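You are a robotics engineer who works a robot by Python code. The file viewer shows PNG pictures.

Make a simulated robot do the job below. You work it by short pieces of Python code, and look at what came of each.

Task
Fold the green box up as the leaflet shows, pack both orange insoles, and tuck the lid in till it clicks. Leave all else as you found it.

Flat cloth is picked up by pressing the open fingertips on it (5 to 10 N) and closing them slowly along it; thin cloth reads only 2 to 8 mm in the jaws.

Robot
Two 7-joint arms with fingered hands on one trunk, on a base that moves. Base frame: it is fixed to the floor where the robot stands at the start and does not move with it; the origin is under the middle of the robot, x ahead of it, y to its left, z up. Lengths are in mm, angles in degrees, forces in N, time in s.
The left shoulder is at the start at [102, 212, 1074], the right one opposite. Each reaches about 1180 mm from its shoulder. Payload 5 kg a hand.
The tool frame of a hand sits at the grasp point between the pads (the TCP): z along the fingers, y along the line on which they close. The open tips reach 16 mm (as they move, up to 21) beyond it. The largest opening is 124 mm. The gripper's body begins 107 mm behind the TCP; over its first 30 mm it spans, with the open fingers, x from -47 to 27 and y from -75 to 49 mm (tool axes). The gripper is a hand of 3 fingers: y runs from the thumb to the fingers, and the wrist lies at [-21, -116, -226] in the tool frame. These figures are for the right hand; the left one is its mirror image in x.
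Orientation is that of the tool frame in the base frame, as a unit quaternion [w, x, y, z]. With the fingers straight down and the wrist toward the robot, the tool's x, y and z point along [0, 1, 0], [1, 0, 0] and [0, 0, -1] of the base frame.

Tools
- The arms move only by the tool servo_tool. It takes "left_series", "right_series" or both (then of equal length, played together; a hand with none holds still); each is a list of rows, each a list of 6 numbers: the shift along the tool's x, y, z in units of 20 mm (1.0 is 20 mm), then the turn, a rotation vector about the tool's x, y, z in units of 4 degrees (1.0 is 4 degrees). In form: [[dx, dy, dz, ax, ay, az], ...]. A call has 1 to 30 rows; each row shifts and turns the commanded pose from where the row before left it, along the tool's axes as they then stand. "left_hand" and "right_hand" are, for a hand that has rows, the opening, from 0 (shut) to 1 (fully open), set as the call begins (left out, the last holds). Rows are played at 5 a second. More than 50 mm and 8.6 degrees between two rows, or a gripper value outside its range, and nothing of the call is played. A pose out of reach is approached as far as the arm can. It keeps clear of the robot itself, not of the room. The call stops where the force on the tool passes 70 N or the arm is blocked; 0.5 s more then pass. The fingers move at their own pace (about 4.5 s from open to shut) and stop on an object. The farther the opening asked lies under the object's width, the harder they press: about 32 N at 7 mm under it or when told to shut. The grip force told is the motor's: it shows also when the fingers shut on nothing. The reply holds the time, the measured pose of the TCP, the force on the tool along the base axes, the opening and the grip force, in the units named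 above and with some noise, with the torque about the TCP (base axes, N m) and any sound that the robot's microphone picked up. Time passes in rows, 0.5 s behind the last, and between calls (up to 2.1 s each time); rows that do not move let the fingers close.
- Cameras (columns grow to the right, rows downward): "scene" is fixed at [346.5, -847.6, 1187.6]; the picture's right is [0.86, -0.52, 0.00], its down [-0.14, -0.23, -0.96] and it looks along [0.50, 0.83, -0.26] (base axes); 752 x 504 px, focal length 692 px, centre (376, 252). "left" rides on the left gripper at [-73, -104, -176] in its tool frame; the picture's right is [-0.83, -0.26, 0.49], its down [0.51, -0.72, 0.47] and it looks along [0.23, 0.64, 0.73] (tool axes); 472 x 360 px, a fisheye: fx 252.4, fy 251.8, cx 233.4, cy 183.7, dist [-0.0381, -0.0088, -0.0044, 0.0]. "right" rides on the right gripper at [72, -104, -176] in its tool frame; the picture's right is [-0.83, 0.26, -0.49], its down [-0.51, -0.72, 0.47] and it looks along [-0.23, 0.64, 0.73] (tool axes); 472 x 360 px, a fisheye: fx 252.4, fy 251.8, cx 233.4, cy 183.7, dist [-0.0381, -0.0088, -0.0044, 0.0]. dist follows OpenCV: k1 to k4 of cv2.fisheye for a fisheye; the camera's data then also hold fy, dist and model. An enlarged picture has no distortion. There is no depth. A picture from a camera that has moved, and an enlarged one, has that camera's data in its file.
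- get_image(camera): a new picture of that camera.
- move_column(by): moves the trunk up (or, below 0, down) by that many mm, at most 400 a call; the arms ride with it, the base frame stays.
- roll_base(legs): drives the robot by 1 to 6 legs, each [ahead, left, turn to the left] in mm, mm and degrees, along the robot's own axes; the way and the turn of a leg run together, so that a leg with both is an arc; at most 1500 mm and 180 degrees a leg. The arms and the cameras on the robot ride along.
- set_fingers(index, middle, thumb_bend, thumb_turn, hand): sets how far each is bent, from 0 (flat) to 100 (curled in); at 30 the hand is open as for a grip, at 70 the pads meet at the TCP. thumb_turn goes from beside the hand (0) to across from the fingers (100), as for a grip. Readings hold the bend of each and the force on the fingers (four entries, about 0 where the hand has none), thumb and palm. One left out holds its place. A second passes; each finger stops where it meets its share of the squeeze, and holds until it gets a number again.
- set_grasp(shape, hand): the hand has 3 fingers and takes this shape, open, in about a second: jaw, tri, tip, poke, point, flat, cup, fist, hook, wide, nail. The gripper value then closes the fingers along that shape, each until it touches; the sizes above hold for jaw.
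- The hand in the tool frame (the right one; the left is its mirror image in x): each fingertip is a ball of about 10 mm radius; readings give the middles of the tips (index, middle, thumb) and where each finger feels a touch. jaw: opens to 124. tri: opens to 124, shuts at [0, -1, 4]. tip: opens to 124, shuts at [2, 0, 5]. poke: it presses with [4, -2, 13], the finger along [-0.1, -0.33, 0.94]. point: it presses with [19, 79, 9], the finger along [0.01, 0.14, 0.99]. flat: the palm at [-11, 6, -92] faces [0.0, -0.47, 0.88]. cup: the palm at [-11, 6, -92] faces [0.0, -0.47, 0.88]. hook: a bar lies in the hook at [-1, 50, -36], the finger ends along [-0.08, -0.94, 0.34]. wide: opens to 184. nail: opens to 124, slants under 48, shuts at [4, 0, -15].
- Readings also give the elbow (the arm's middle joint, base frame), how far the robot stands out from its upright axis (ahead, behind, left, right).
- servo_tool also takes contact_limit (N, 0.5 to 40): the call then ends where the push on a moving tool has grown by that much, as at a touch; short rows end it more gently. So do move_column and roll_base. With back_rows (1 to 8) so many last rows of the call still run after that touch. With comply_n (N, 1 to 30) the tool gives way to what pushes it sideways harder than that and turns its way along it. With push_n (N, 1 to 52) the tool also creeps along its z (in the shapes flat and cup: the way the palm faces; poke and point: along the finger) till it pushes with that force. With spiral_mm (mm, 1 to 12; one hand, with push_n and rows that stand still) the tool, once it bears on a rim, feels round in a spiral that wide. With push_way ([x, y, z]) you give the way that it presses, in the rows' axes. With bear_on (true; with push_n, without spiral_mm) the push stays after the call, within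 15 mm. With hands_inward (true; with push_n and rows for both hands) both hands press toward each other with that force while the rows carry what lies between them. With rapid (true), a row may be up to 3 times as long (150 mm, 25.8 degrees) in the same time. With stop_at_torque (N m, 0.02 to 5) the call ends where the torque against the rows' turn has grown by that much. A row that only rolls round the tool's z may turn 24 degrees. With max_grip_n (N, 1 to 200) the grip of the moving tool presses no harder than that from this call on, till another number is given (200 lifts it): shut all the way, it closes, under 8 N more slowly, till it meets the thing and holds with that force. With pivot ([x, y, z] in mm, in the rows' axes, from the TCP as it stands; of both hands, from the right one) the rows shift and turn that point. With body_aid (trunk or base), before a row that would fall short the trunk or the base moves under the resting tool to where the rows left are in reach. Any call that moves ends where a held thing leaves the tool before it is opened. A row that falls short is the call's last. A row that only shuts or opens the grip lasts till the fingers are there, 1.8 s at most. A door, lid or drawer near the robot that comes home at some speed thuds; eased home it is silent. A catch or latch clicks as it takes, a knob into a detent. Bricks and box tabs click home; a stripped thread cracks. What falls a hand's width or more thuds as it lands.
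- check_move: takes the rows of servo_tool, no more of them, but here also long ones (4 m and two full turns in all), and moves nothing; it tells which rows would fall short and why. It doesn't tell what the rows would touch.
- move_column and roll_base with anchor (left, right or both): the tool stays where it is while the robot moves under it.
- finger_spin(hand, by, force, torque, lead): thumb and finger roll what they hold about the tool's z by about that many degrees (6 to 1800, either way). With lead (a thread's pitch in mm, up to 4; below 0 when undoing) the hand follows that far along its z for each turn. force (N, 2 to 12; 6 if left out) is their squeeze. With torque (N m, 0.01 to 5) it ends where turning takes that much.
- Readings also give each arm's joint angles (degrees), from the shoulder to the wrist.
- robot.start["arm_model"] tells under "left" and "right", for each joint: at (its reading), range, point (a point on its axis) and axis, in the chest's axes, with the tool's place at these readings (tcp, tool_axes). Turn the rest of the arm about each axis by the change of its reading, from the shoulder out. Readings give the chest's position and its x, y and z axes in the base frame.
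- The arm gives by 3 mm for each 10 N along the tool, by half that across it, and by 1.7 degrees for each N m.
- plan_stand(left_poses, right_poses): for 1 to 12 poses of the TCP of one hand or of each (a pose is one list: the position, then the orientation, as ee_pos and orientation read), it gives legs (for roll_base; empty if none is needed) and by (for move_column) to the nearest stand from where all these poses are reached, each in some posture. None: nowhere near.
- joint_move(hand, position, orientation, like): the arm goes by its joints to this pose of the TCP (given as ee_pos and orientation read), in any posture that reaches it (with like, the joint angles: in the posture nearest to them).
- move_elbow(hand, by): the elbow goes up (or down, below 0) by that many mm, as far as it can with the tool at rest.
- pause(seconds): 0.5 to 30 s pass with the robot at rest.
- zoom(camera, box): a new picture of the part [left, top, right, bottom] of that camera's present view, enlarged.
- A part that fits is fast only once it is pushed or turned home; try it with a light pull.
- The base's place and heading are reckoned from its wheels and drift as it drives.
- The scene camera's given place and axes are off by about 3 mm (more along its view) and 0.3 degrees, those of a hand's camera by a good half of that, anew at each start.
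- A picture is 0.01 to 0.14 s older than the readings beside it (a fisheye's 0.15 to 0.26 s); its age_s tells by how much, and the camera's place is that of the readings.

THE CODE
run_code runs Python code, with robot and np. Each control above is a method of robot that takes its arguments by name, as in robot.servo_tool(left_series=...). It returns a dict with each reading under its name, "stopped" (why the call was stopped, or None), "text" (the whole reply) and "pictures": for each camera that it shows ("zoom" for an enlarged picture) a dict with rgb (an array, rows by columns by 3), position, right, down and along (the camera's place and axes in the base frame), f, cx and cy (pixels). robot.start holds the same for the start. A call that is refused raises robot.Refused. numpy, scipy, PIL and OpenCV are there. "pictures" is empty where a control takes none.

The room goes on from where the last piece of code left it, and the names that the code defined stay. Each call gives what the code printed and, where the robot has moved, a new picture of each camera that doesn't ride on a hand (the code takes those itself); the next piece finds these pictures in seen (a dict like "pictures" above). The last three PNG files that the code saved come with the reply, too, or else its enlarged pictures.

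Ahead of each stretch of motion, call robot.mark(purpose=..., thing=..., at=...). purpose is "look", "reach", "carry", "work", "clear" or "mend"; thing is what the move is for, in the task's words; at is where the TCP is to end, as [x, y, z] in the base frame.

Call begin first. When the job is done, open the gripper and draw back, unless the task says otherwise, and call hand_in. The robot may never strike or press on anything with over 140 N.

Request:
begin()

```text
The code runs in /workdir/runs/start0.
time: 0.0
left_ee_pos: [742.7, 79.4, 1036.1]
left_orientation: [0.0, 0.707, 0.707, 0.001]
left_ft_force: [0.0, 0.3, 0.0]
left_wrist_torque: [0.02, 0.02, -0.01]
left_gripper_width: 123.5
left_grasp_force: 0.2
left_shape: jaw
left_bend: [30.0, 30.0, 30.0, 97.0]
left_finger forces: [0.0, 0.1, 0.1, 0.0, 0.0, 0.0]
left_fingertips: [[-9.7, 71.6, 4.0], [15.1, 72.6, 4.3], [0.2, -72.1, 1.5]]
left_joint angles: [109.8, 28.9, -43.4, 113.1, 49.5, -115.2, 55.1]
left_elbow: [520.3, 423.2, 971.7]
right_ee_pos: [572.8, -393.7, 1030.2]
right_orientation: [0.0, 0.707, 0.707, 0.0]
right_ft_force: [-0.2, -0.8, 0.2]
right_wrist_torque: [0.0, -0.01, 0.01]
right_gripper_width: 123.6
right_grasp_force: 0.1
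right_shape: jaw
right_bend: [30.0, 30.0, 30.0, 97.0]
right_finger forces: [0.1, 0.0, 0.0, 0.0, 0.1, 0.0]
right_fingertips: [[8.8, 70.7, 3.3], [-15.9, 71.6, 5.4], [-0.5, -72.3, 1.9]]
right_joint angles: [53.2, 103.8, 3.5, 131.2, -91.6, 68.3, -135.6]
right_elbow: [103.2, -677.5, 1194.8]
trunk travel left (down, up): [-263.0, 301.0]
robot x, y, heading: [-0.3, -2.7, 0.1]
stands out: [838.0, 299.0, 513.0, 767.0]
chest position: [85.8, -0.5, 1086.6]
chest axes: [[0.8012, 0.0, -0.5984], [0.0, 1.0, 0.0], [0.5984, 0.0, 0.8012]]
at 0 s; pictures: scene
```

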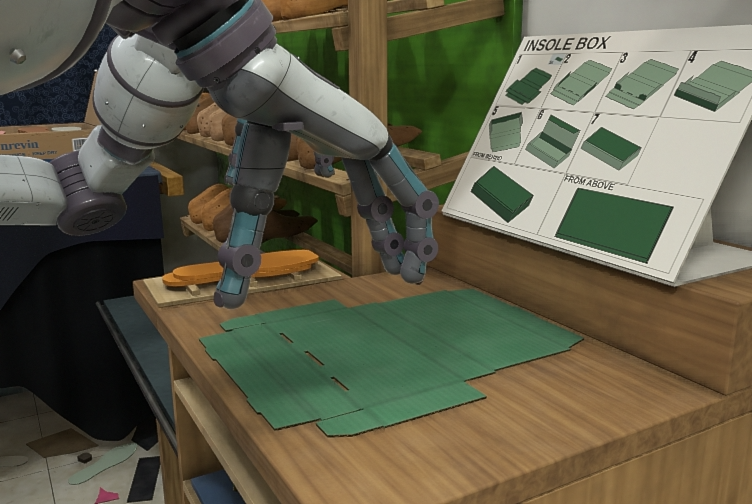

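```python
from PIL import Image
import json
print(robot.start.keys())
def save(p,name,scale=1):
    im=Image.fromarray(p['rgb'])
    if scale!=1: im=im.resize((int(im.width*scale),int(im.height*scale)),Image.LANCZOS)
    im.save(name)
r=robot.zoom(camera='scene',box=[440,20,752,290]); print(r['text']); save(r['pictures']['zoom'],'leaf.png')
print({k:v for k,v in r['pictures']['zoom'].items() if k!='rgb'}, r['pictures']['zoom']['rgb'].shape)
L0=robot.get_image(camera='left')['pictures']['left']; save(L0,'l.png',2)
R0=robot.get_image(camera='right')['pictures']['right']; save(R0,'r.png',2)
print({k:v for k,v in L0.items() if k!='rgb'})
print(robot.start['arm_model'])
```

```text
dict_keys(['stopped', 'text', 'time', 'left_ee_pos', 'left_orientation', 'left_ft_force', 'left_wrist_torque', 'left_gripper_width', 'left_grasp_force', 'left_shape', 'left_bend', 'left_finger forces', 'left_fingertips', 'left_joint angles', 'left_elbow', 'right_ee_pos', 'right_orientation', 'right_ft_force', 'right_wrist_torque', 'right_gripper_width', 'right_grasp_force', 'right_shape', 'right_bend', 'right_finger forces', 'right_fingertips', 'right_joint angles', 'right_elbow', 'trunk travel left (down, up)', 'robot x, y, heading', 'stands out', 'chest position', 'chest axes', 'pictures', 'arm_model'])
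1.87 times; it has an f, cx and cy of its own
{'position': array([ 346.5, -847.6, 1187.6]), 'right': array([ 0.8561, -0.5168,  0.    ]), 'down': array([-0.1362, -0.2256, -0.9647]), 'along': array([ 0.4985,  0.8259, -0.2635]), 'f': 1292.4, 'cx': 50.1, 'cy': 433.1, 'age_s': 0.075} (504, 752, 3)
{'position': array([ 638.5,    7.5, 1212.9]), 'right': array([-0.2624, -0.8296, -0.4927]), 'down': array([-0.7231,  0.5072, -0.4689]), 'along': array([ 0.6389,  0.2332, -0.7331]), 'f': 252.4, 'cx': 233.4, 'cy': 183.7, 'fy': 251.8, 'dist': array([-0.0381, -0.0088, -0.0044,  0.    ]), 'model': 'fisheye', 'age_s': 0.188}
{'left': {'at': [109.83, 28.85, -43.36, 113.05, 49.47, -115.17, 55.13], 'range': [[-66.0, 170.0], [-23.0, 147.0], [-147.0, 147.0], [2.0, 144.0], [-164.0, 164.0], [-115.0, 115.0], [-172.0, 172.0]], 'point': [[20.0, 127.9, 0.0], [20.0, 211.7, 0.0], [138.2, 281.0, 42.6], [416.5, 421.0, 170.7], [407.5, 323.6, 278.9], [328.6, 100.7, 463.9], [381.4, 100.7, 448.5]], 'axis': [[0.0, -1.0, 0.0], [-0.3393, 0.0, 0.9407], [-0.8239, -0.4826, -0.2971], [0.563, -0.6368, -0.5269], [0.2628, 0.7423, -0.6163], [-0.2297, -0.5723, -0.7872], [-0.9599, -0.0003, 0.2803]], 'slides': [False, False, False, False, False, False, False], 'tcp': [556.2, 79.4, 352.4], 'tool_axes': [[-0.0005, 1.0, -0.0006], [0.8016, 0.0008, 0.5979], [0.5979, -0.0002, -0.8016]]}, 'right': {'at': [53.21, 103.81, 3.47, 131.21, -91.64, 68.3, -135.57], 'range': [[-66.0, 170.0], [-23.0, 147.0], [-147.0, 147.0], [2.0, 144.0], [-164.0, 164.0], [-115.0, 115.0], [-172.0, 172.0]], 'point': [[20.0, -128.0, 0.0], [20.0, -211.7, 0.0], [-7.4, -351.1, 20.5], [-51.7, -675.8, 98.4], [32.5, -609.7, 197.4], [194.7, -414.4, 357.7], [247.5, -414.4, 342.3]], 'axis': [[0.0, -1.0, 0.0], [-0.5988, 0.0, -0.8009], [-0.1912, -0.9711, 0.143], [-0.8126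, 0.2383, 0.5319], [0.5402, 0.6506, 0.5337], [-0.1956, 0.7139, -0.6724], [0.9602, 0.0, -0.2793]], 'slides': [False, False, False, False, False, False, False], 'tcp': [422.5, -393.0, 246.4], 'tool_axes': [[-0.0001, 1.0, -0.0002], [0.8009, 0.0002, 0.5988], [0.5988, -0.0001, -0.8009]]}}
at 0 s; pictures: leaf.png, l.png, r.png
```

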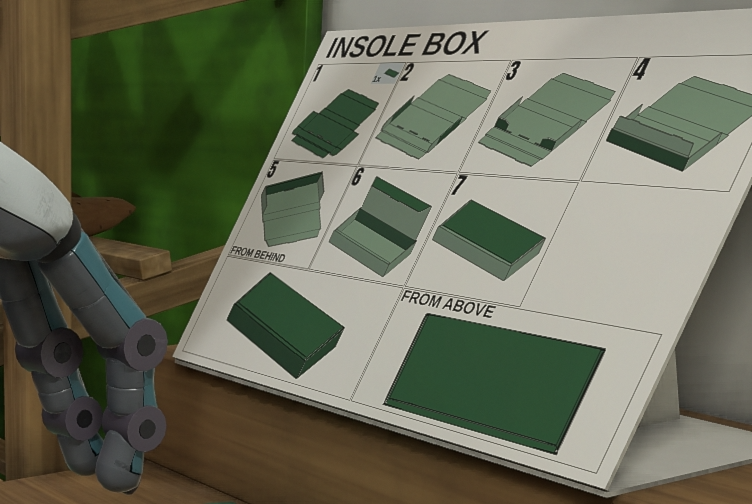

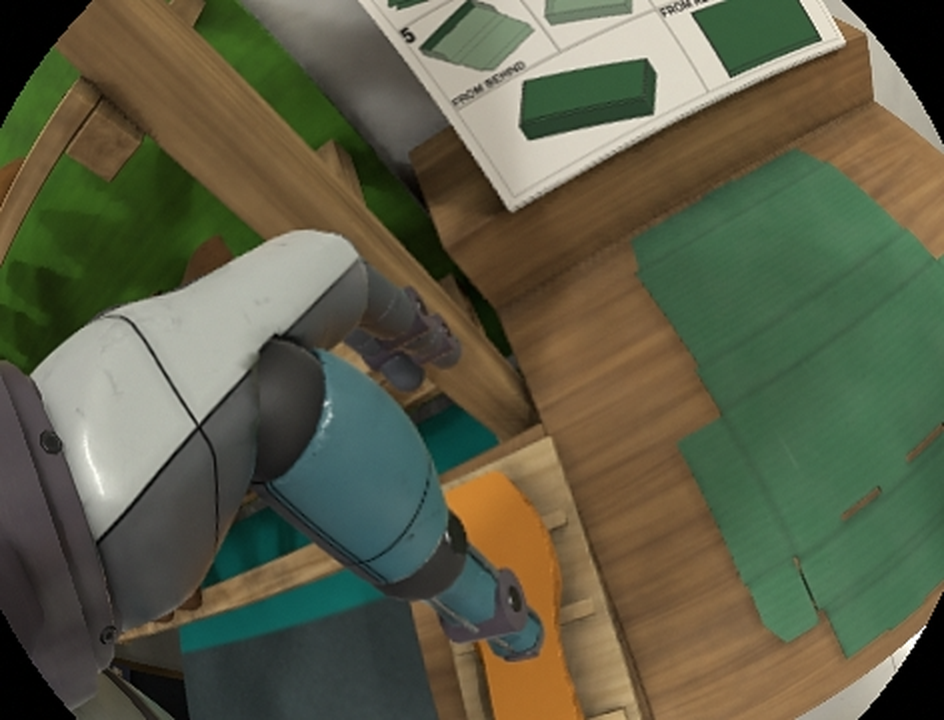

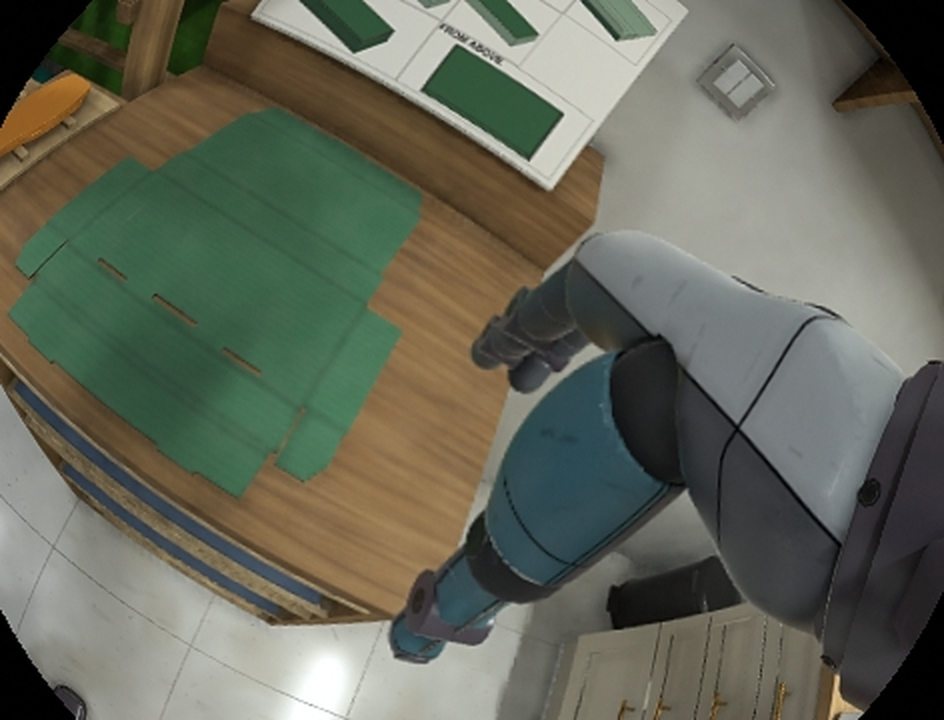

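```python
def zoom(cam,box,name=None):
    r=robot.zoom(camera=cam,box=[int(b) for b in box]); p=r['pictures']['zoom']
    if name: save(p,name)
    return p
zoom('scene',[495,40,620,120],'a.png')
zoom('scene',[600,40,752,130],'b.png')
zoom('scene',[480,100,650,190],'c.png')
```

```text
at 0 s; pictures: a.png, b.png, c.png
```

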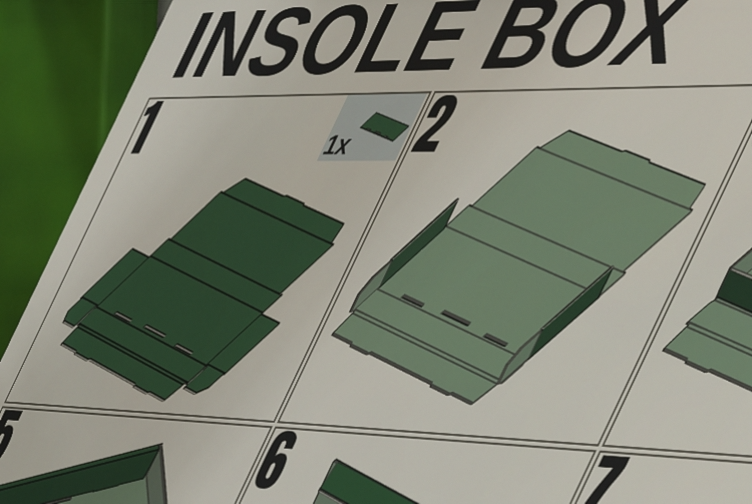

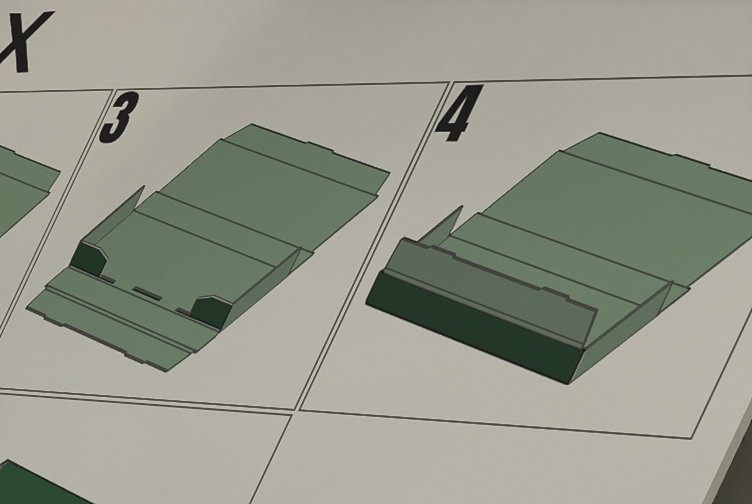

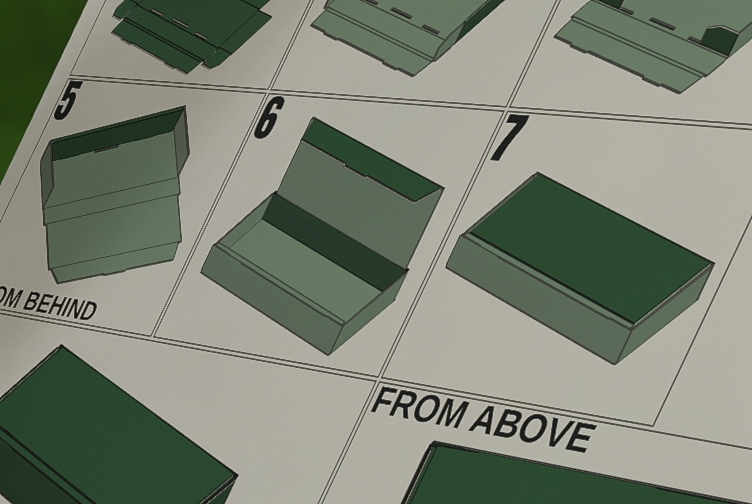

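```python
Z1=zoom('scene',[185,270,400,450],'a.png')
Z2=zoom('scene',[380,270,600,420],'b.png')
Z3=zoom('scene',[130,210,360,330],'c.png')
```

```text
at 0 s; pictures: a.png, b.png, c.png
```

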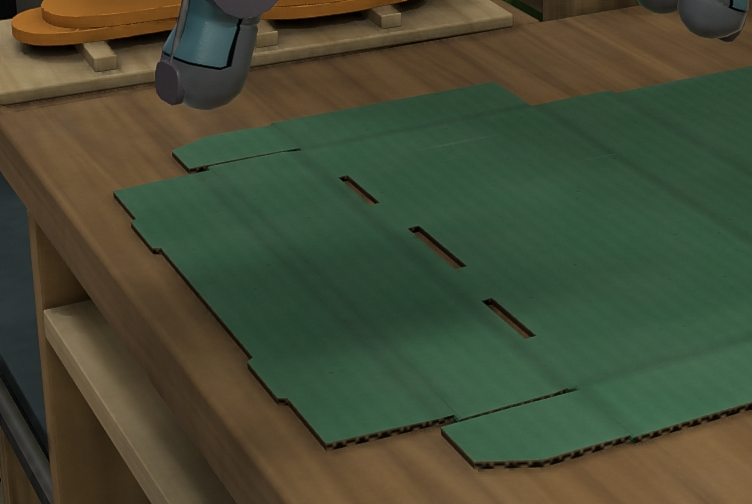

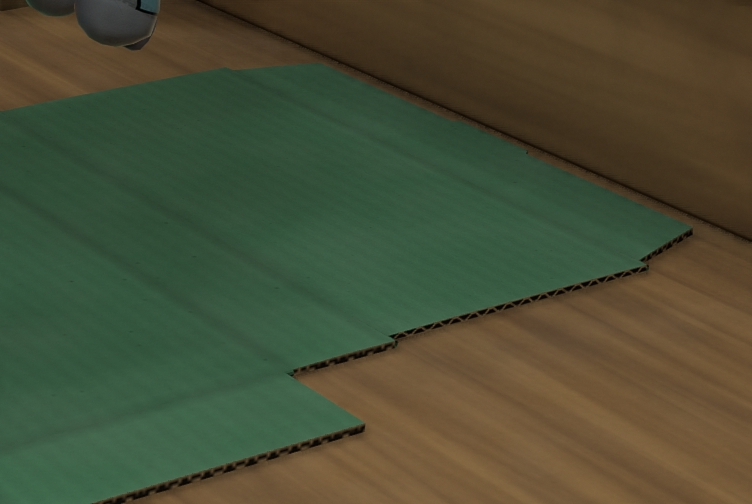

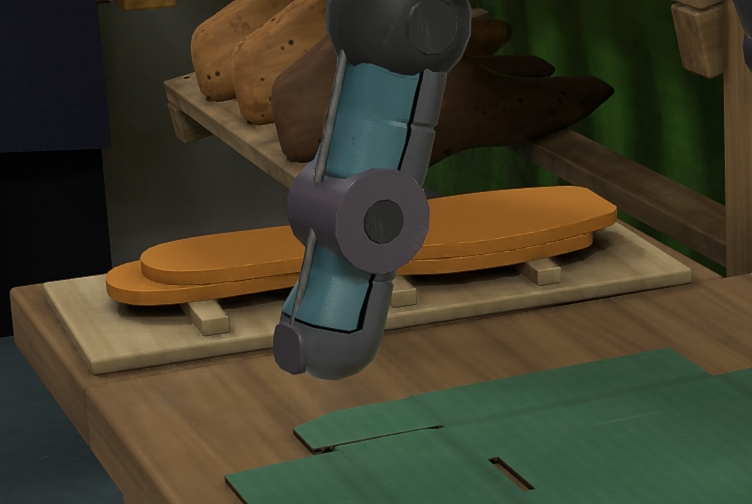

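```python
import cv2
def ray(p,u,v):
    if p.get('model')=='fisheye':
        K=np.array([[p['f'],0,p['cx']],[0,p['fy'],p['cy']],[0,0,1.]])
        x,y=cv2.fisheye.undistortPoints(np.array([[[u,v]]],float),K,np.array(p['dist'],float))[0,0]
    else:
        x=(u-p['cx'])/p['f']; y=(v-p['cy'])/p.get('fy',p['f'])
    d=np.array(p['right'])*x+np.array(p['down'])*y+np.array(p['along'])
    return np.array(p['position'],float),d/np.linalg.norm(d)
def proj(p,P):
    P=np.asarray(P,float); sh=P.shape[:-1]; Q=P.reshape(-1,3)-p['position']
    x=Q@p['right'];y=Q@p['down'];z=Q@p['along']
    if p.get('model')=='fisheye':
        r=np.hypot(x,y)+1e-9; th=np.arctan2(r,z); k=p['dist']
        td=th*(1+k[0]*th**2+k[1]*th**4+k[2]*th**6+k[3]*th**8)
        u=p['cx']+p['f']*td*x/r; v=p['cy']+p['fy']*td*y/r
    else:
        u=p['cx']+p['f']*x/z; v=p['cy']+p.get('fy',p['f'])*y/z
    return np.stack([u,v],-1).reshape(sh+(2,))
def onz(p,u,v,z):
    o,d=ray(p,u,v); return o+d*(z-o[2])/d[2]
def tri(obs):
    A=np.zeros((3,3));b=np.zeros(3);rs=[]
    for p,u,v in obs:
        o,d=ray(p,u,v); M=np.eye(3)-np.outer(d,d); A+=M;b+=M@o; rs.append((o,M))
    X=np.linalg.solve(A,b)
    return X.round(1),[round(float(np.linalg.norm(M@(X-o))),1) for o,M in rs]
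ZR1=zoom('right',[0,110,210,260],'a.png')
ZR2=zoom('right',[40,40,230,180],'b.png')
ZL1=zoom('left',[300,180,472,345],'c.png')
for z in (ZR1,ZR2,ZL1): print({k:v for k,v in z.items() if k!='rgb'}, z['rgb'].shape)
```

```text
{'position': array([ 467.4, -321.5, 1206.3]), 'right': array([ 0.2616, -0.8299,  0.4929]), 'down': array([-0.7207, -0.5076, -0.4721]), 'along': array([ 0.6419, -0.2317, -0.731 ]), 'f': 316.5, 'cx': 501.3, 'cy': 232.5, 'age_s': 0.208} (472, 472, 3)
{'position': array([ 467.4, -321.5, 1206.3]), 'right': array([ 0.2616, -0.8299,  0.4929]), 'down': array([-0.7207, -0.5076, -0.4721]), 'along': array([ 0.6419, -0.2317, -0.731 ]), 'f': 374.9, 'cx': 476.9, 'cy': 416.2, 'age_s': 0.208} (472, 472, 3)
{'position': array([ 638.5,    7.5, 1212.9]), 'right': array([-0.2624, -0.8296, -0.4927]), 'down': array([-0.7231,  0.5072, -0.4689]), 'along': array([ 0.6389,  0.2332, -0.7331]), 'f': 217.7, 'cx': 5.0, 'cy': 5.0, 'age_s': 0.188} (472, 472, 3)
at 0 s; pictures: a.png, b.png, c.png
```

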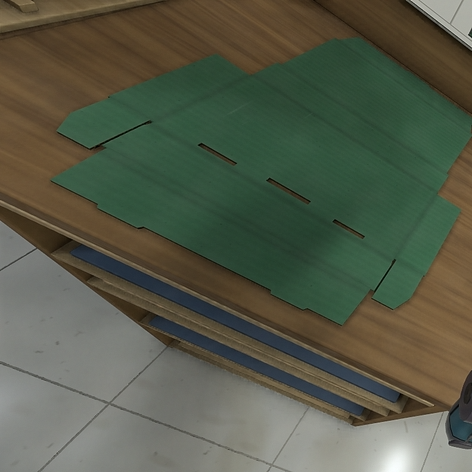

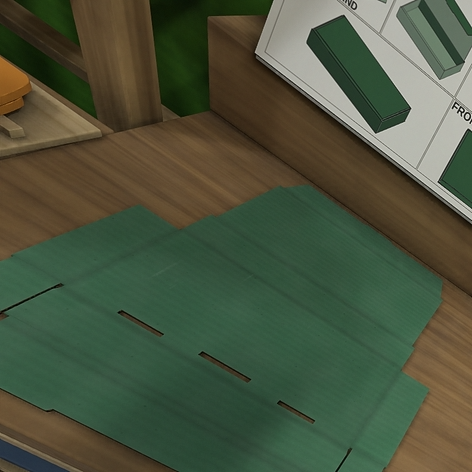

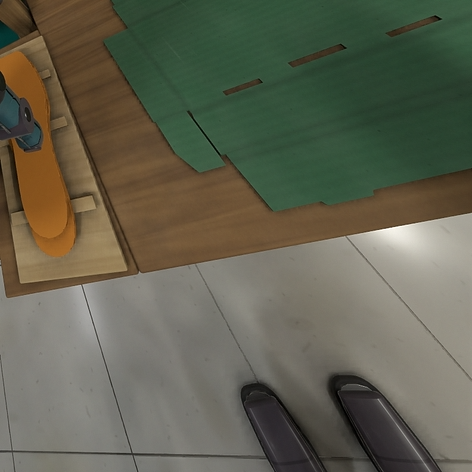

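```python
print(tri([(Z1,114,192),(ZR1,51,180),(ZL1,274,211)]))
print(tri([(Z1,326,442),(ZR1,342,324)]))
print(tri([(Z1,173,151),(ZR1,56,130),(ZL1,199,172)]))
print(tri([(Z1,495,83),(ZR1,219,54),(ZL1,104,41)]))
print(tri([(Z2,364,425),(ZR1,461,209)]))
print(tri([(Z1,412,228),(ZR1,268,180),(ZL1,290,66)]))
print(tri([(Z1,463,265),(ZR1,310,202),(ZL1,345,46)]))
```

```text
(array([567.6, -55.5, 859.9]), [2.6, 1.3, 2.5])
(array([ 561.2, -309.7,  863.5]), [1.0, 1.0])
(array([606.2, -20.6, 859.9]), [2.6, 1.0, 2.4])
(array([778.6, -15.1, 859.6]), [2.3, 2.1, 3.9])
(array([ 768.7, -361.8,  862.8]), [1.1, 1.1])
(array([ 662.1, -161. ,  859.6]), [2.7, 1.9, 2.7])
(array([ 661.5, -208.3,  861.7]), [2.9, 1.4, 3.2])
at 0 s; pictures: none, as the robot has not moved
```

```python
from PIL import ImageDraw
def ortho(ps,z,xr,yr,s=2.0,name=None,grid=50,gain=1.0):
    # image: up=+x, left=+y
    xs=np.arange(xr[1],xr[0],-1/s); ys=np.arange(yr[1],yr[0],-1/s)
    X,Y=np.meshgrid(xs,ys,indexing='ij'); P=np.stack([X,Y,np.full_like(X,z)],-1)
    out=np.zeros(X.shape+(3,),np.uint8)
    for p in ps:
        uv=proj(p,P).astype(np.float32); h,w=p['rgb'].shape[:2]
        im=cv2.remap(p['rgb'],uv[...,0],uv[...,1],cv2.INTER_CUBIC)
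        m=(uv[...,0]>1)&(uv[...,0]<w-2)&(uv[...,1]>1)&(uv[...,1]<h-2)
        out[m]=im[m]
    out=np.clip(out*gain,0,255).astype(np.uint8)
    I=Image.fromarray(out); d=ImageDraw.Draw(I)
    if grid:
        for x in range(int(np.ceil(xr[0]/grid)*grid),int(xr[1]),grid):
            r=(xr[1]-x)*s; d.line([(0,r),(12,r)],fill='yellow'); d.text((14,r-5),str(x),fill='yellow')
            for y in range(int(np.ceil(yr[0]/grid)*grid),int(yr[1]),grid):
                c=(yr[1]-y)*s; d.line([(c-2,r),(c+2,r)],fill='yellow'); d.line([(c,r-2),(c,r+2)],fill='yellow')
        for y in range(int(np.ceil(yr[0]/grid)*grid),int(yr[1]),grid):
            c=(yr[1]-y)*s; d.line([(c,0),(c,12)],fill='yellow'); d.text((c-10,14),str(y),fill='yellow')
    if name: I.save(name)
    return out
tiles=[zoom('scene',[x,y,x+150,y+100]) for x in (170,310,450) for y in (265,355)]
S0=robot.get_image(camera='scene')['pictures']['scene']
O1=ortho([S0]+tiles,861,(510,1050),(-420,60),name='a.png',gain=1.6)
O2=ortho([R0,ZR1,ZR2],861,(510,1050),(-420,60),name='b.png',gain=1.6)
ZL2=zoom('left',[300,60,472,230])
O3=ortho([L0,ZL1,ZL2],861,(510,1050),(-300,220),name='c.png',gain=1.6)
```

```text
at 0 s; pictures: a.png, b.png, c.png
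```

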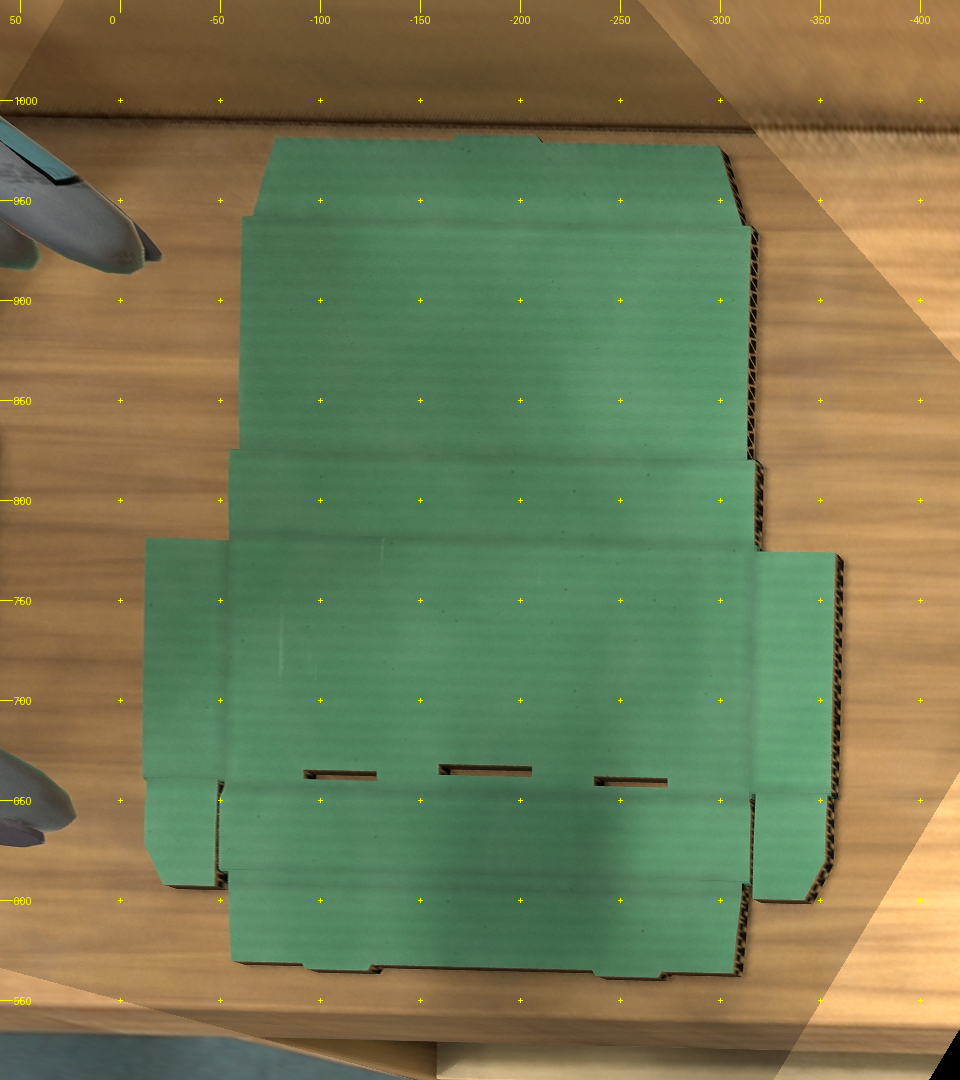

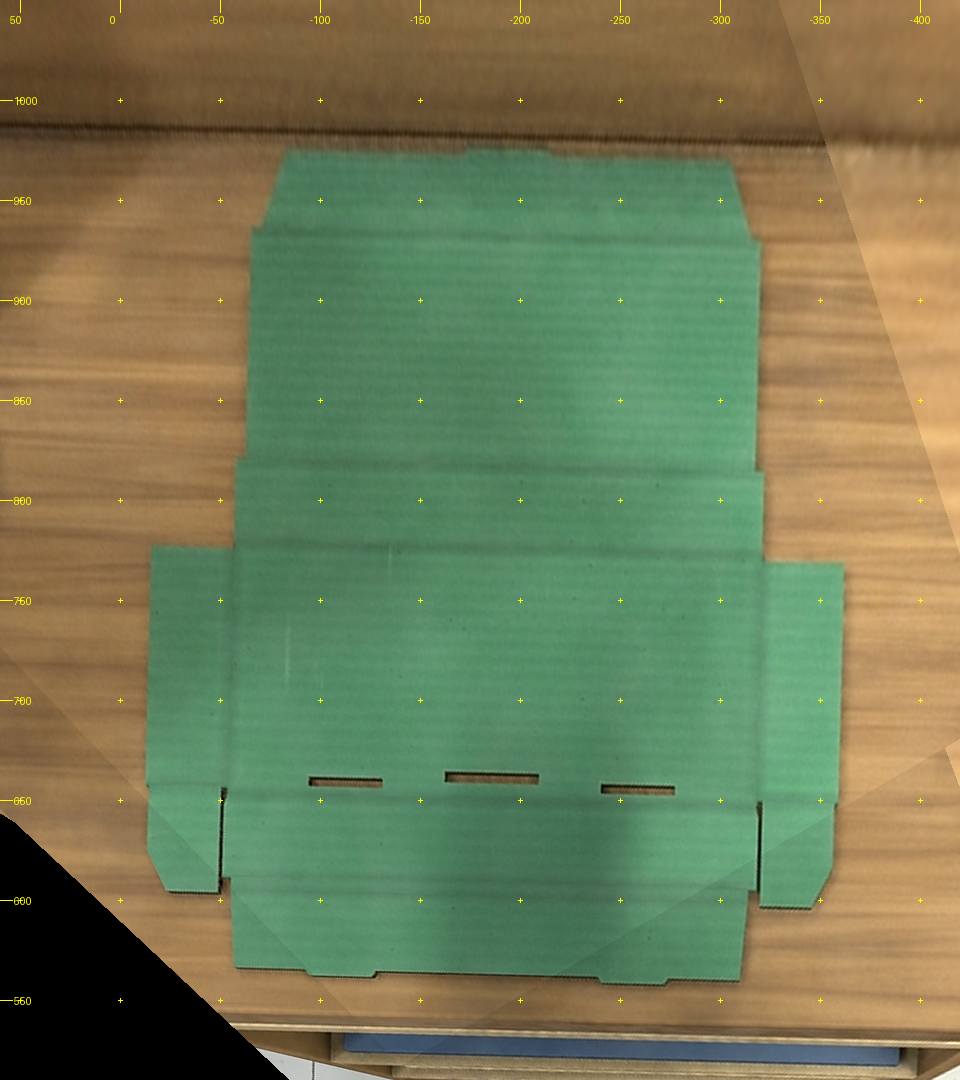

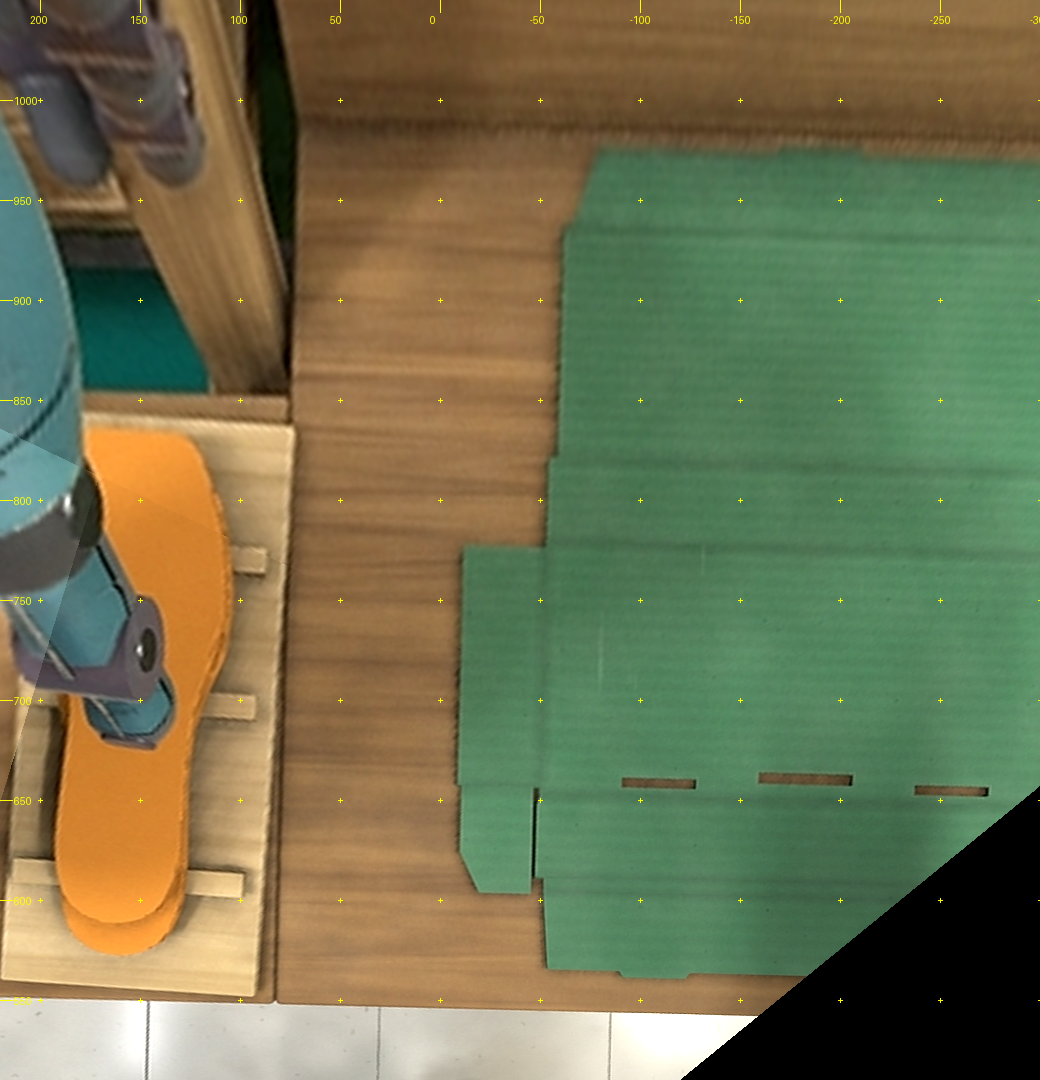

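```python
ZT=zoom('scene',[175,230,300,314],'a.png')
ZF=zoom('scene',[330,195,470,290],'b.png')
ZH=zoom('scene',[130,20,560,310],'c.png')
```

```text
at 0 s; pictures: a.png, b.png, c.png
```

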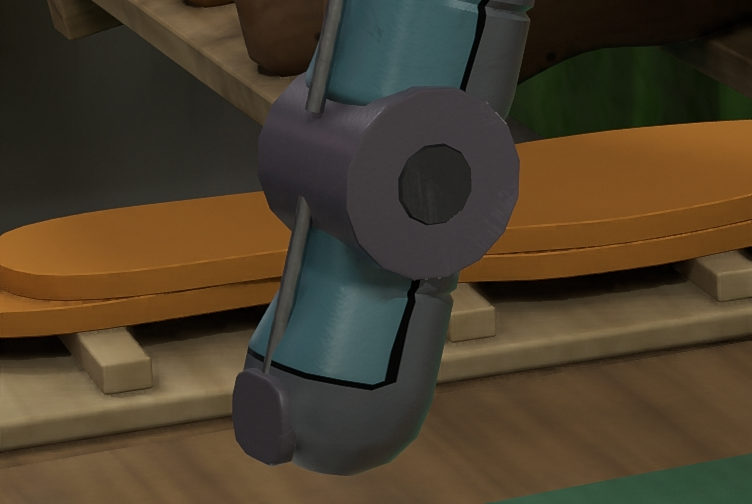

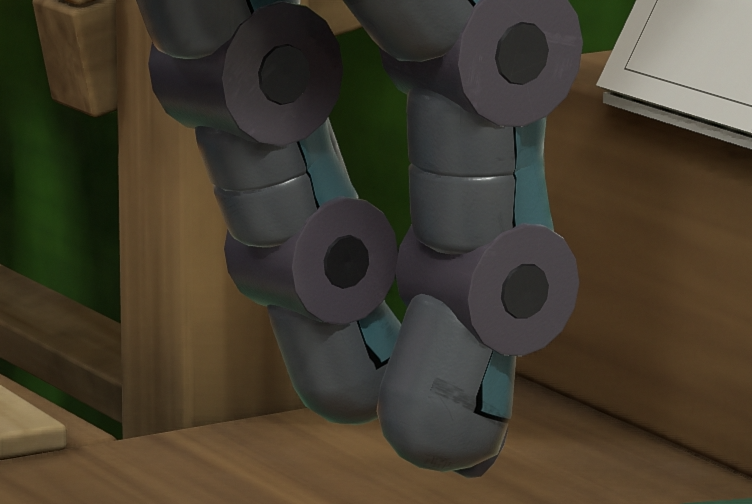

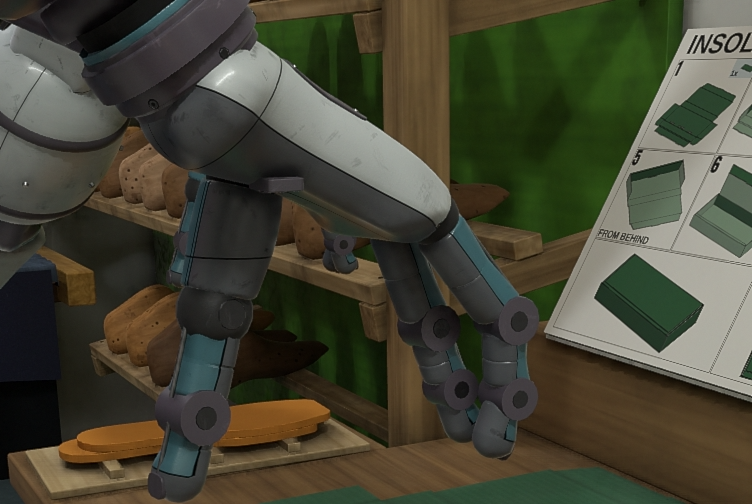

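```python
from scipy.spatial.transform import Rotation as Rot, Slerp
import matplotlib
```

```text
Traceback (most recent call last):
  File "code8", line 3, in <module>
    import matplotlib
ModuleNotFoundError: No module named 'matplotlib'
at 0 s; pictures: none, as the robot has not moved
```

```python
from scipy.spatial.transform import Rotation as Rot, Slerp
def Rz(a): return Rot.from_euler('z',a,degrees=True).as_matrix()
def sample(ps,P):
    out=np.zeros(P.shape[:-1]+(3,),np.float32)
    for p in ps:
        uv=proj(p,P).astype(np.float32); h,w=p['rgb'].shape[:2]
        im=cv2.remap(p['rgb'],uv[...,0],uv[...,1],cv2.INTER_CUBIC)
        m=(uv[...,0]>1)&(uv[...,0]<w-2)&(uv[...,1]>1)&(uv[...,1]<h-2)
        out[m]=im[m]
    return out
def bortho(ps,o,ang,ur,vr,s):
    us=np.arange(ur[1],ur[0],-1/s); vs=np.arange(vr[1],vr[0],-1/s)
    U,V=np.meshgrid(us,vs,indexing='ij'); P=np.stack([U,V,0*U],-1)@Rz(ang).T+o
    return sample(ps,P),us,vs
im,us,vs=bortho([S0]+tiles,np.array([656,-183.3,861]),-1.2,(-100,335),(-180,180),4)
def minima(prof,xs):
    from scipy.ndimage import gaussian_filter1d as g
    from scipy.signal import find_peaks
    d=g(prof,30)-g(prof,4); pk,_=find_peaks(d,height=0.6)
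    return [(round(float(xs[i]),1),round(float(d[i]),1)) for i in pk]
G=im[...,1]
for v0,v1 in((95,110),(30,50),(-50,-30),(-110,-95)):
    m=(vs>v0)&(vs<v1); print(v0,minima(G[:,m].mean(1),us))
for u0,u1 in((20,50),(80,110)):
    m=(us>u0)&(us<u1); print(u0,minima(G[m].mean(0),vs))
gm=(im[...,1]>im[...,0]*1.2)&(im[...,1]>45)
for u in(-80,-55,-20,20,110,140,200,270,290,320):
    i=np.argmin(abs(us-u)); j=np.where(gm[i])[0]; print('u',u,vs[j[0]],vs[j[-1]])
for v in(150,110,72,40,0,-40,-72,-110,-150):
    j=np.argmin(abs(vs-v)); i=np.where(gm[:,j])[0]; print('v',v,us[i[0]],us[i[-1]])
c=np.clip((im[us<30]-30)*2.6,0,255).astype(np.uint8); Image.fromarray(c).save('a.png')
zoom('scene',[465,160,545,225],'b.png');zoom('scene',[575,120,650,178],'c.png')
```

```text
95 [(331.8, 18.6), (305.2, 0.9), (297.8, 1.0), (282.0, 4.6), (265.8, 1.1), (257.5, 0.7), (250.2, 1.0), (234.5, 1.0), (219.0, 0.7), (211.0, 0.7), (203.2, 0.7), (195.5, 1.2), (188.0, 0.8), (180.2, 0.6), (166.0, 3.7), (148.8, 0.9), (125.0, 4.5), (107.2, 0.6), (99.5, 1.3), (91.8, 1.3), (84.2, 0.7), (53.0, 1.0), (45.2, 1.1), (37.5, 0.9), (30.0, 0.7), (22.2, 1.2), (-1.8, 5.2), (-19.2, 0.6), (-26.8, 0.7), (-42.5, 3.4), (-50.0, 4.3), (-72.5, 0.8), (-90.2, 29.4)]
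30 [(332.0, 19.2), (305.2, 1.0), (298.2, 0.9), (282.8, 4.0), (265.8, 0.9), (257.8, 1.2), (250.2, 0.9), (242.5, 0.8), (226.8, 0.9), (219.0, 1.6), (211.2, 1.0), (203.8, 1.2), (195.8, 0.7), (187.5, 1.1), (166.0, 3.7), (148.0, 0.9), (140.8, 0.7), (124.2, 5.6), (107.5, 0.9), (91.5, 1.3), (84.2, 1.2), (53.0, 1.0), (45.2, 1.3), (37.2, 1.4), (30.0, 0.7), (22.0, 0.9), (14.5, 0.6), (-2.5, 5.1), (-19.2, 0.8), (-27.0, 1.1), (-42.5, 3.0), (-50.5, 3.3), (-65.5, 0.9), (-90.5, 28.7)]
-50 [(332.0, 21.1), (305.5, 1.2), (298.2, 1.1), (282.2, 5.5), (265.8, 0.7), (258.2, 0.8), (250.2, 1.0), (242.2, 0.9), (234.5, 1.4), (227.0, 1.4), (219.0, 0.8), (211.2, 0.9), (203.8, 0.8), (196.0, 0.7), (187.8, 0.6), (165.5, 4.8), (148.5, 1.4), (140.8, 1.2), (125.0, 4.8), (99.8, 0.8), (91.5, 0.7), (83.8, 1.0), (76.2, 1.2), (68.5, 1.2), (60.8, 0.6), (52.5, 0.9), (45.0, 0.6), (37.0, 0.7), (29.2, 1.4), (21.8, 1.1), (-2.2, 4.8), (-19.8, 0.8), (-27.2, 0.8), (-42.8, 2.7), (-50.5, 2.7), (-65.5, 1.0), (-90.8, 23.5)]
-110 [(332.2, 20.9), (306.0, 1.0), (298.2, 1.1), (283.0, 3.9), (258.2, 1.3), (250.2, 1.2), (242.8, 1.3), (234.5, 1.2), (227.0, 1.6), (219.2, 1.0), (211.0, 0.8), (203.5, 1.7), (195.5, 0.8), (187.8, 0.8), (180.2, 0.6), (165.8, 5.6), (148.2, 1.3), (140.5, 0.8), (124.2, 5.1), (107.2, 1.2), (99.5, 1.0), (91.8, 0.9), (84.0, 1.1), (76.2, 1.0), (68.2, 1.2), (60.5, 1.5), (53.0, 0.6), (45.0, 0.9), (37.0, 0.9), (29.2, 0.8), (21.5, 1.0), (14.0, 1.1), (-2.2, 6.0), (-27.5, 0.7), (-43.0, 4.0), (-50.5, 4.0), (-66.0, 0.7), (-73.2, 0.6), (-91.0, 29.2)]
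20 [(176.0, 3.9), (132.0, 4.6), (-52.2, 1.0), (-61.2, 0.7), (-63.8, 0.6), (-98.5, 0.7), (-100.2, 0.7), (-130.5, 5.1), (-174.2, 43.6)]
80 [(176.5, 2.3), (132.5, 3.7), (-92.5, 0.9), (-98.2, 1.2), (-130.8, 5.0), (-174.0, 42.3)]
u -80 126.25 -125.25
u -55 127.75 -127.75
u -20 170.5 -169.5
u 20 172.25 -171.5
u 110 173.0 -171.25
u 140 131.75 -130.25
u 200 127.75 -125.5
u 270 128.0 -125.5
u 290 121.0 -119.5
u 320 112.5 -110.0
v 150 121.25 -51.25
v 110 322.75 -88.75
v 72 323.0 -92.0
v 40 322.75 -89.0
v 0 326.0 -89.0
v -40 323.0 -89.25
v -72 323.25 -92.25
v -110 320.5 -89.5
v -150 121.25 -52.25
at 0 s; pictures: a.png, b.png, c.png
```

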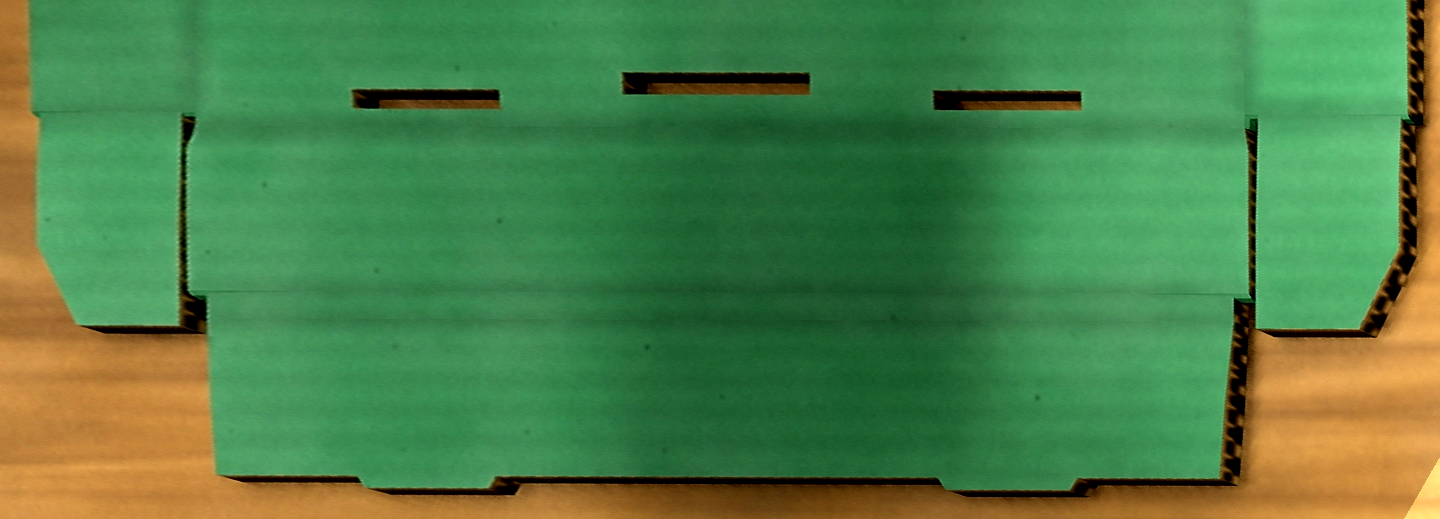

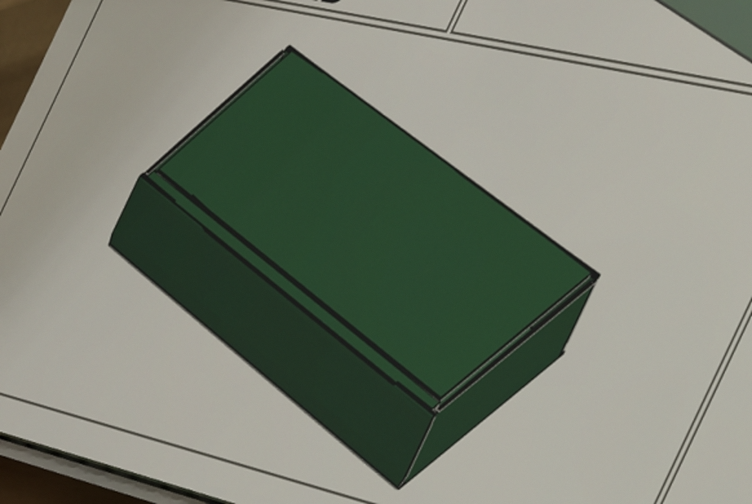

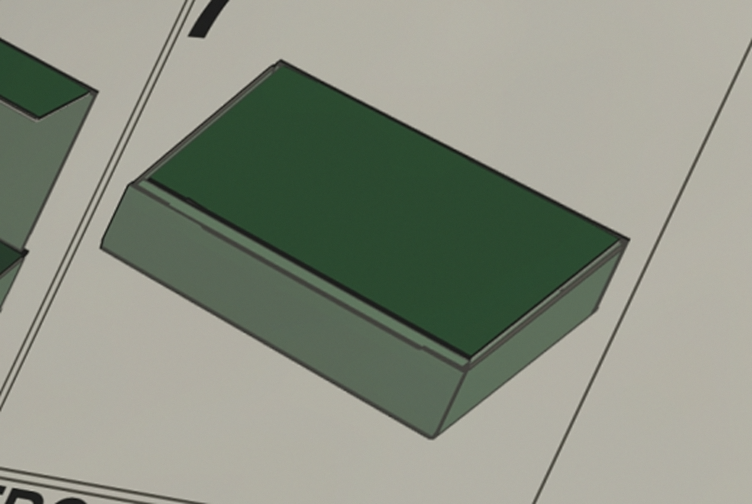

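```python
print('leaf BL',tri([(S0,443,210),(L0,256,104),(R0,126.5,9)]))
print('leaf BR',tri([(S0,674,283),(R0,274.5,93.5)]))
o,d=ray(S0,522,37); BL=tri([(S0,443,210),(L0,256,104),(R0,126.5,9)])[0]
print('leaf TL',o+d*(BL[1]-2-o[1])/d[1])
print('riser top L',tri([(ZR2,209,17),(L0,206,76)]))
# insoles
print('board FR',tri([(Z3,92,362),(ZL1,128,269)]),'FL',tri([(Z3,43,283),(ZL1,21,283)]),'BR',tri([(Z3,691,268),(ZL1,42,37),(ZR2,101,131)]))
print('rail1',tri([(Z3,204,320),(ZL1,95,208)]))
def q2R(q): return Rot.from_quat([q[1],q[2],q[3],q[0]]).as_matrix()
def R2q(R):
    q=Rot.from_matrix(R).as_quat(); return [q[3],q[0],q[1],q[2]]
RD=np.array([[0,1,0],[1,0,0],[0,0,-1.]]).T
def Rx(a): return Rot.from_euler('x',a,degrees=True).as_matrix()
def Ry(a): return Rot.from_euler('y',a,degrees=True).as_matrix()
def ori(yaw,pitch=0,roll=0):
    # pitch>0: fingers swing ahead (wrist lower); roll about the heading
    return Rz(yaw)@Rx(roll)@Ry(-pitch)@RD
ST=dict(robot.start)
def pose(h): return np.array(ST[h+'_ee_pos'],float),q2R(ST[h+'_orientation'])
def rows_of(p,R,poses):
    rows=[]
    for p1,R1 in poses:
        rows.append([float(x) for x in list(R.T@(p1-p)/20)+list(Rot.from_matrix(R.T@R1).as_rotvec(degrees=True)/4)]); p,R=p1,R1
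    return rows
def chk(h,poses):
    r=robot.check_move(**{h+'_series':rows_of(*pose(h),[(np.array(p,float),R) for p,R in poses])}); print(h,r['text']); return r
r=chk('right',[([715,-340,900],ori(89,15)),([715,-335,870],ori(89,15)),([715,-270,900],ori(89,15))])
print(r.keys())
r=chk('left',[([715,-90,900],ori(-91,0)),([715,-90,860],ori(-91,0)),([715,-40,870],ori(-91,15))])
```

```text
leaf BL (array([980.3,   1.1, 962.9]), [4.2, 1.8, 4.7])
leaf BR (array([ 970.6, -416.9,  963.9]), [1.3, 1.3])
leaf TL [ 1.12254740e+03 -9.00000000e-01  1.22638893e+03]
riser top L (array([ 973.8,   40.2, 1012.9]), [42.6, 42.6])
board FR (array([555.6,  90.3, 864.7]), [2.3, 2.3]) FL (array([563.9, 214.4, 865.3]), [2.7, 2.7]) BR (array([834.8,  71.4, 863.8]), [3.5, 4.0, 2.0])
rail1 (array([605.6,  96.3, 873. ]), [2.9, 2.9])
right right hand would fall short: row 1, 2, 3 (row 1: joint 7 at its end (1 is at the shoulder); short by 135.0 mm and 60.0 degrees; another posture of the arm reaches the last pose; with body_aid the robot looks for a place from which the rows are in reach)
right fingertips at the last pose, as now bent (base frame): [[706.0, -200.0, 915.0], [731.0, -199.0, 914.0], [713.0, -338.0, 880.0]]
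dict_keys(['stopped', 'text', 'right hand would fall short', 'right fingertips at the last pose, as now bent (base frame)', 'pictures'])
left every row is in reach
left fingertips at the last pose, as now bent (base frame): [[704.0, -110.0, 885.0], [729.0, -111.0, 884.0], [715.0, 29.0, 849.0]]
at 0 s; pictures: scene
```

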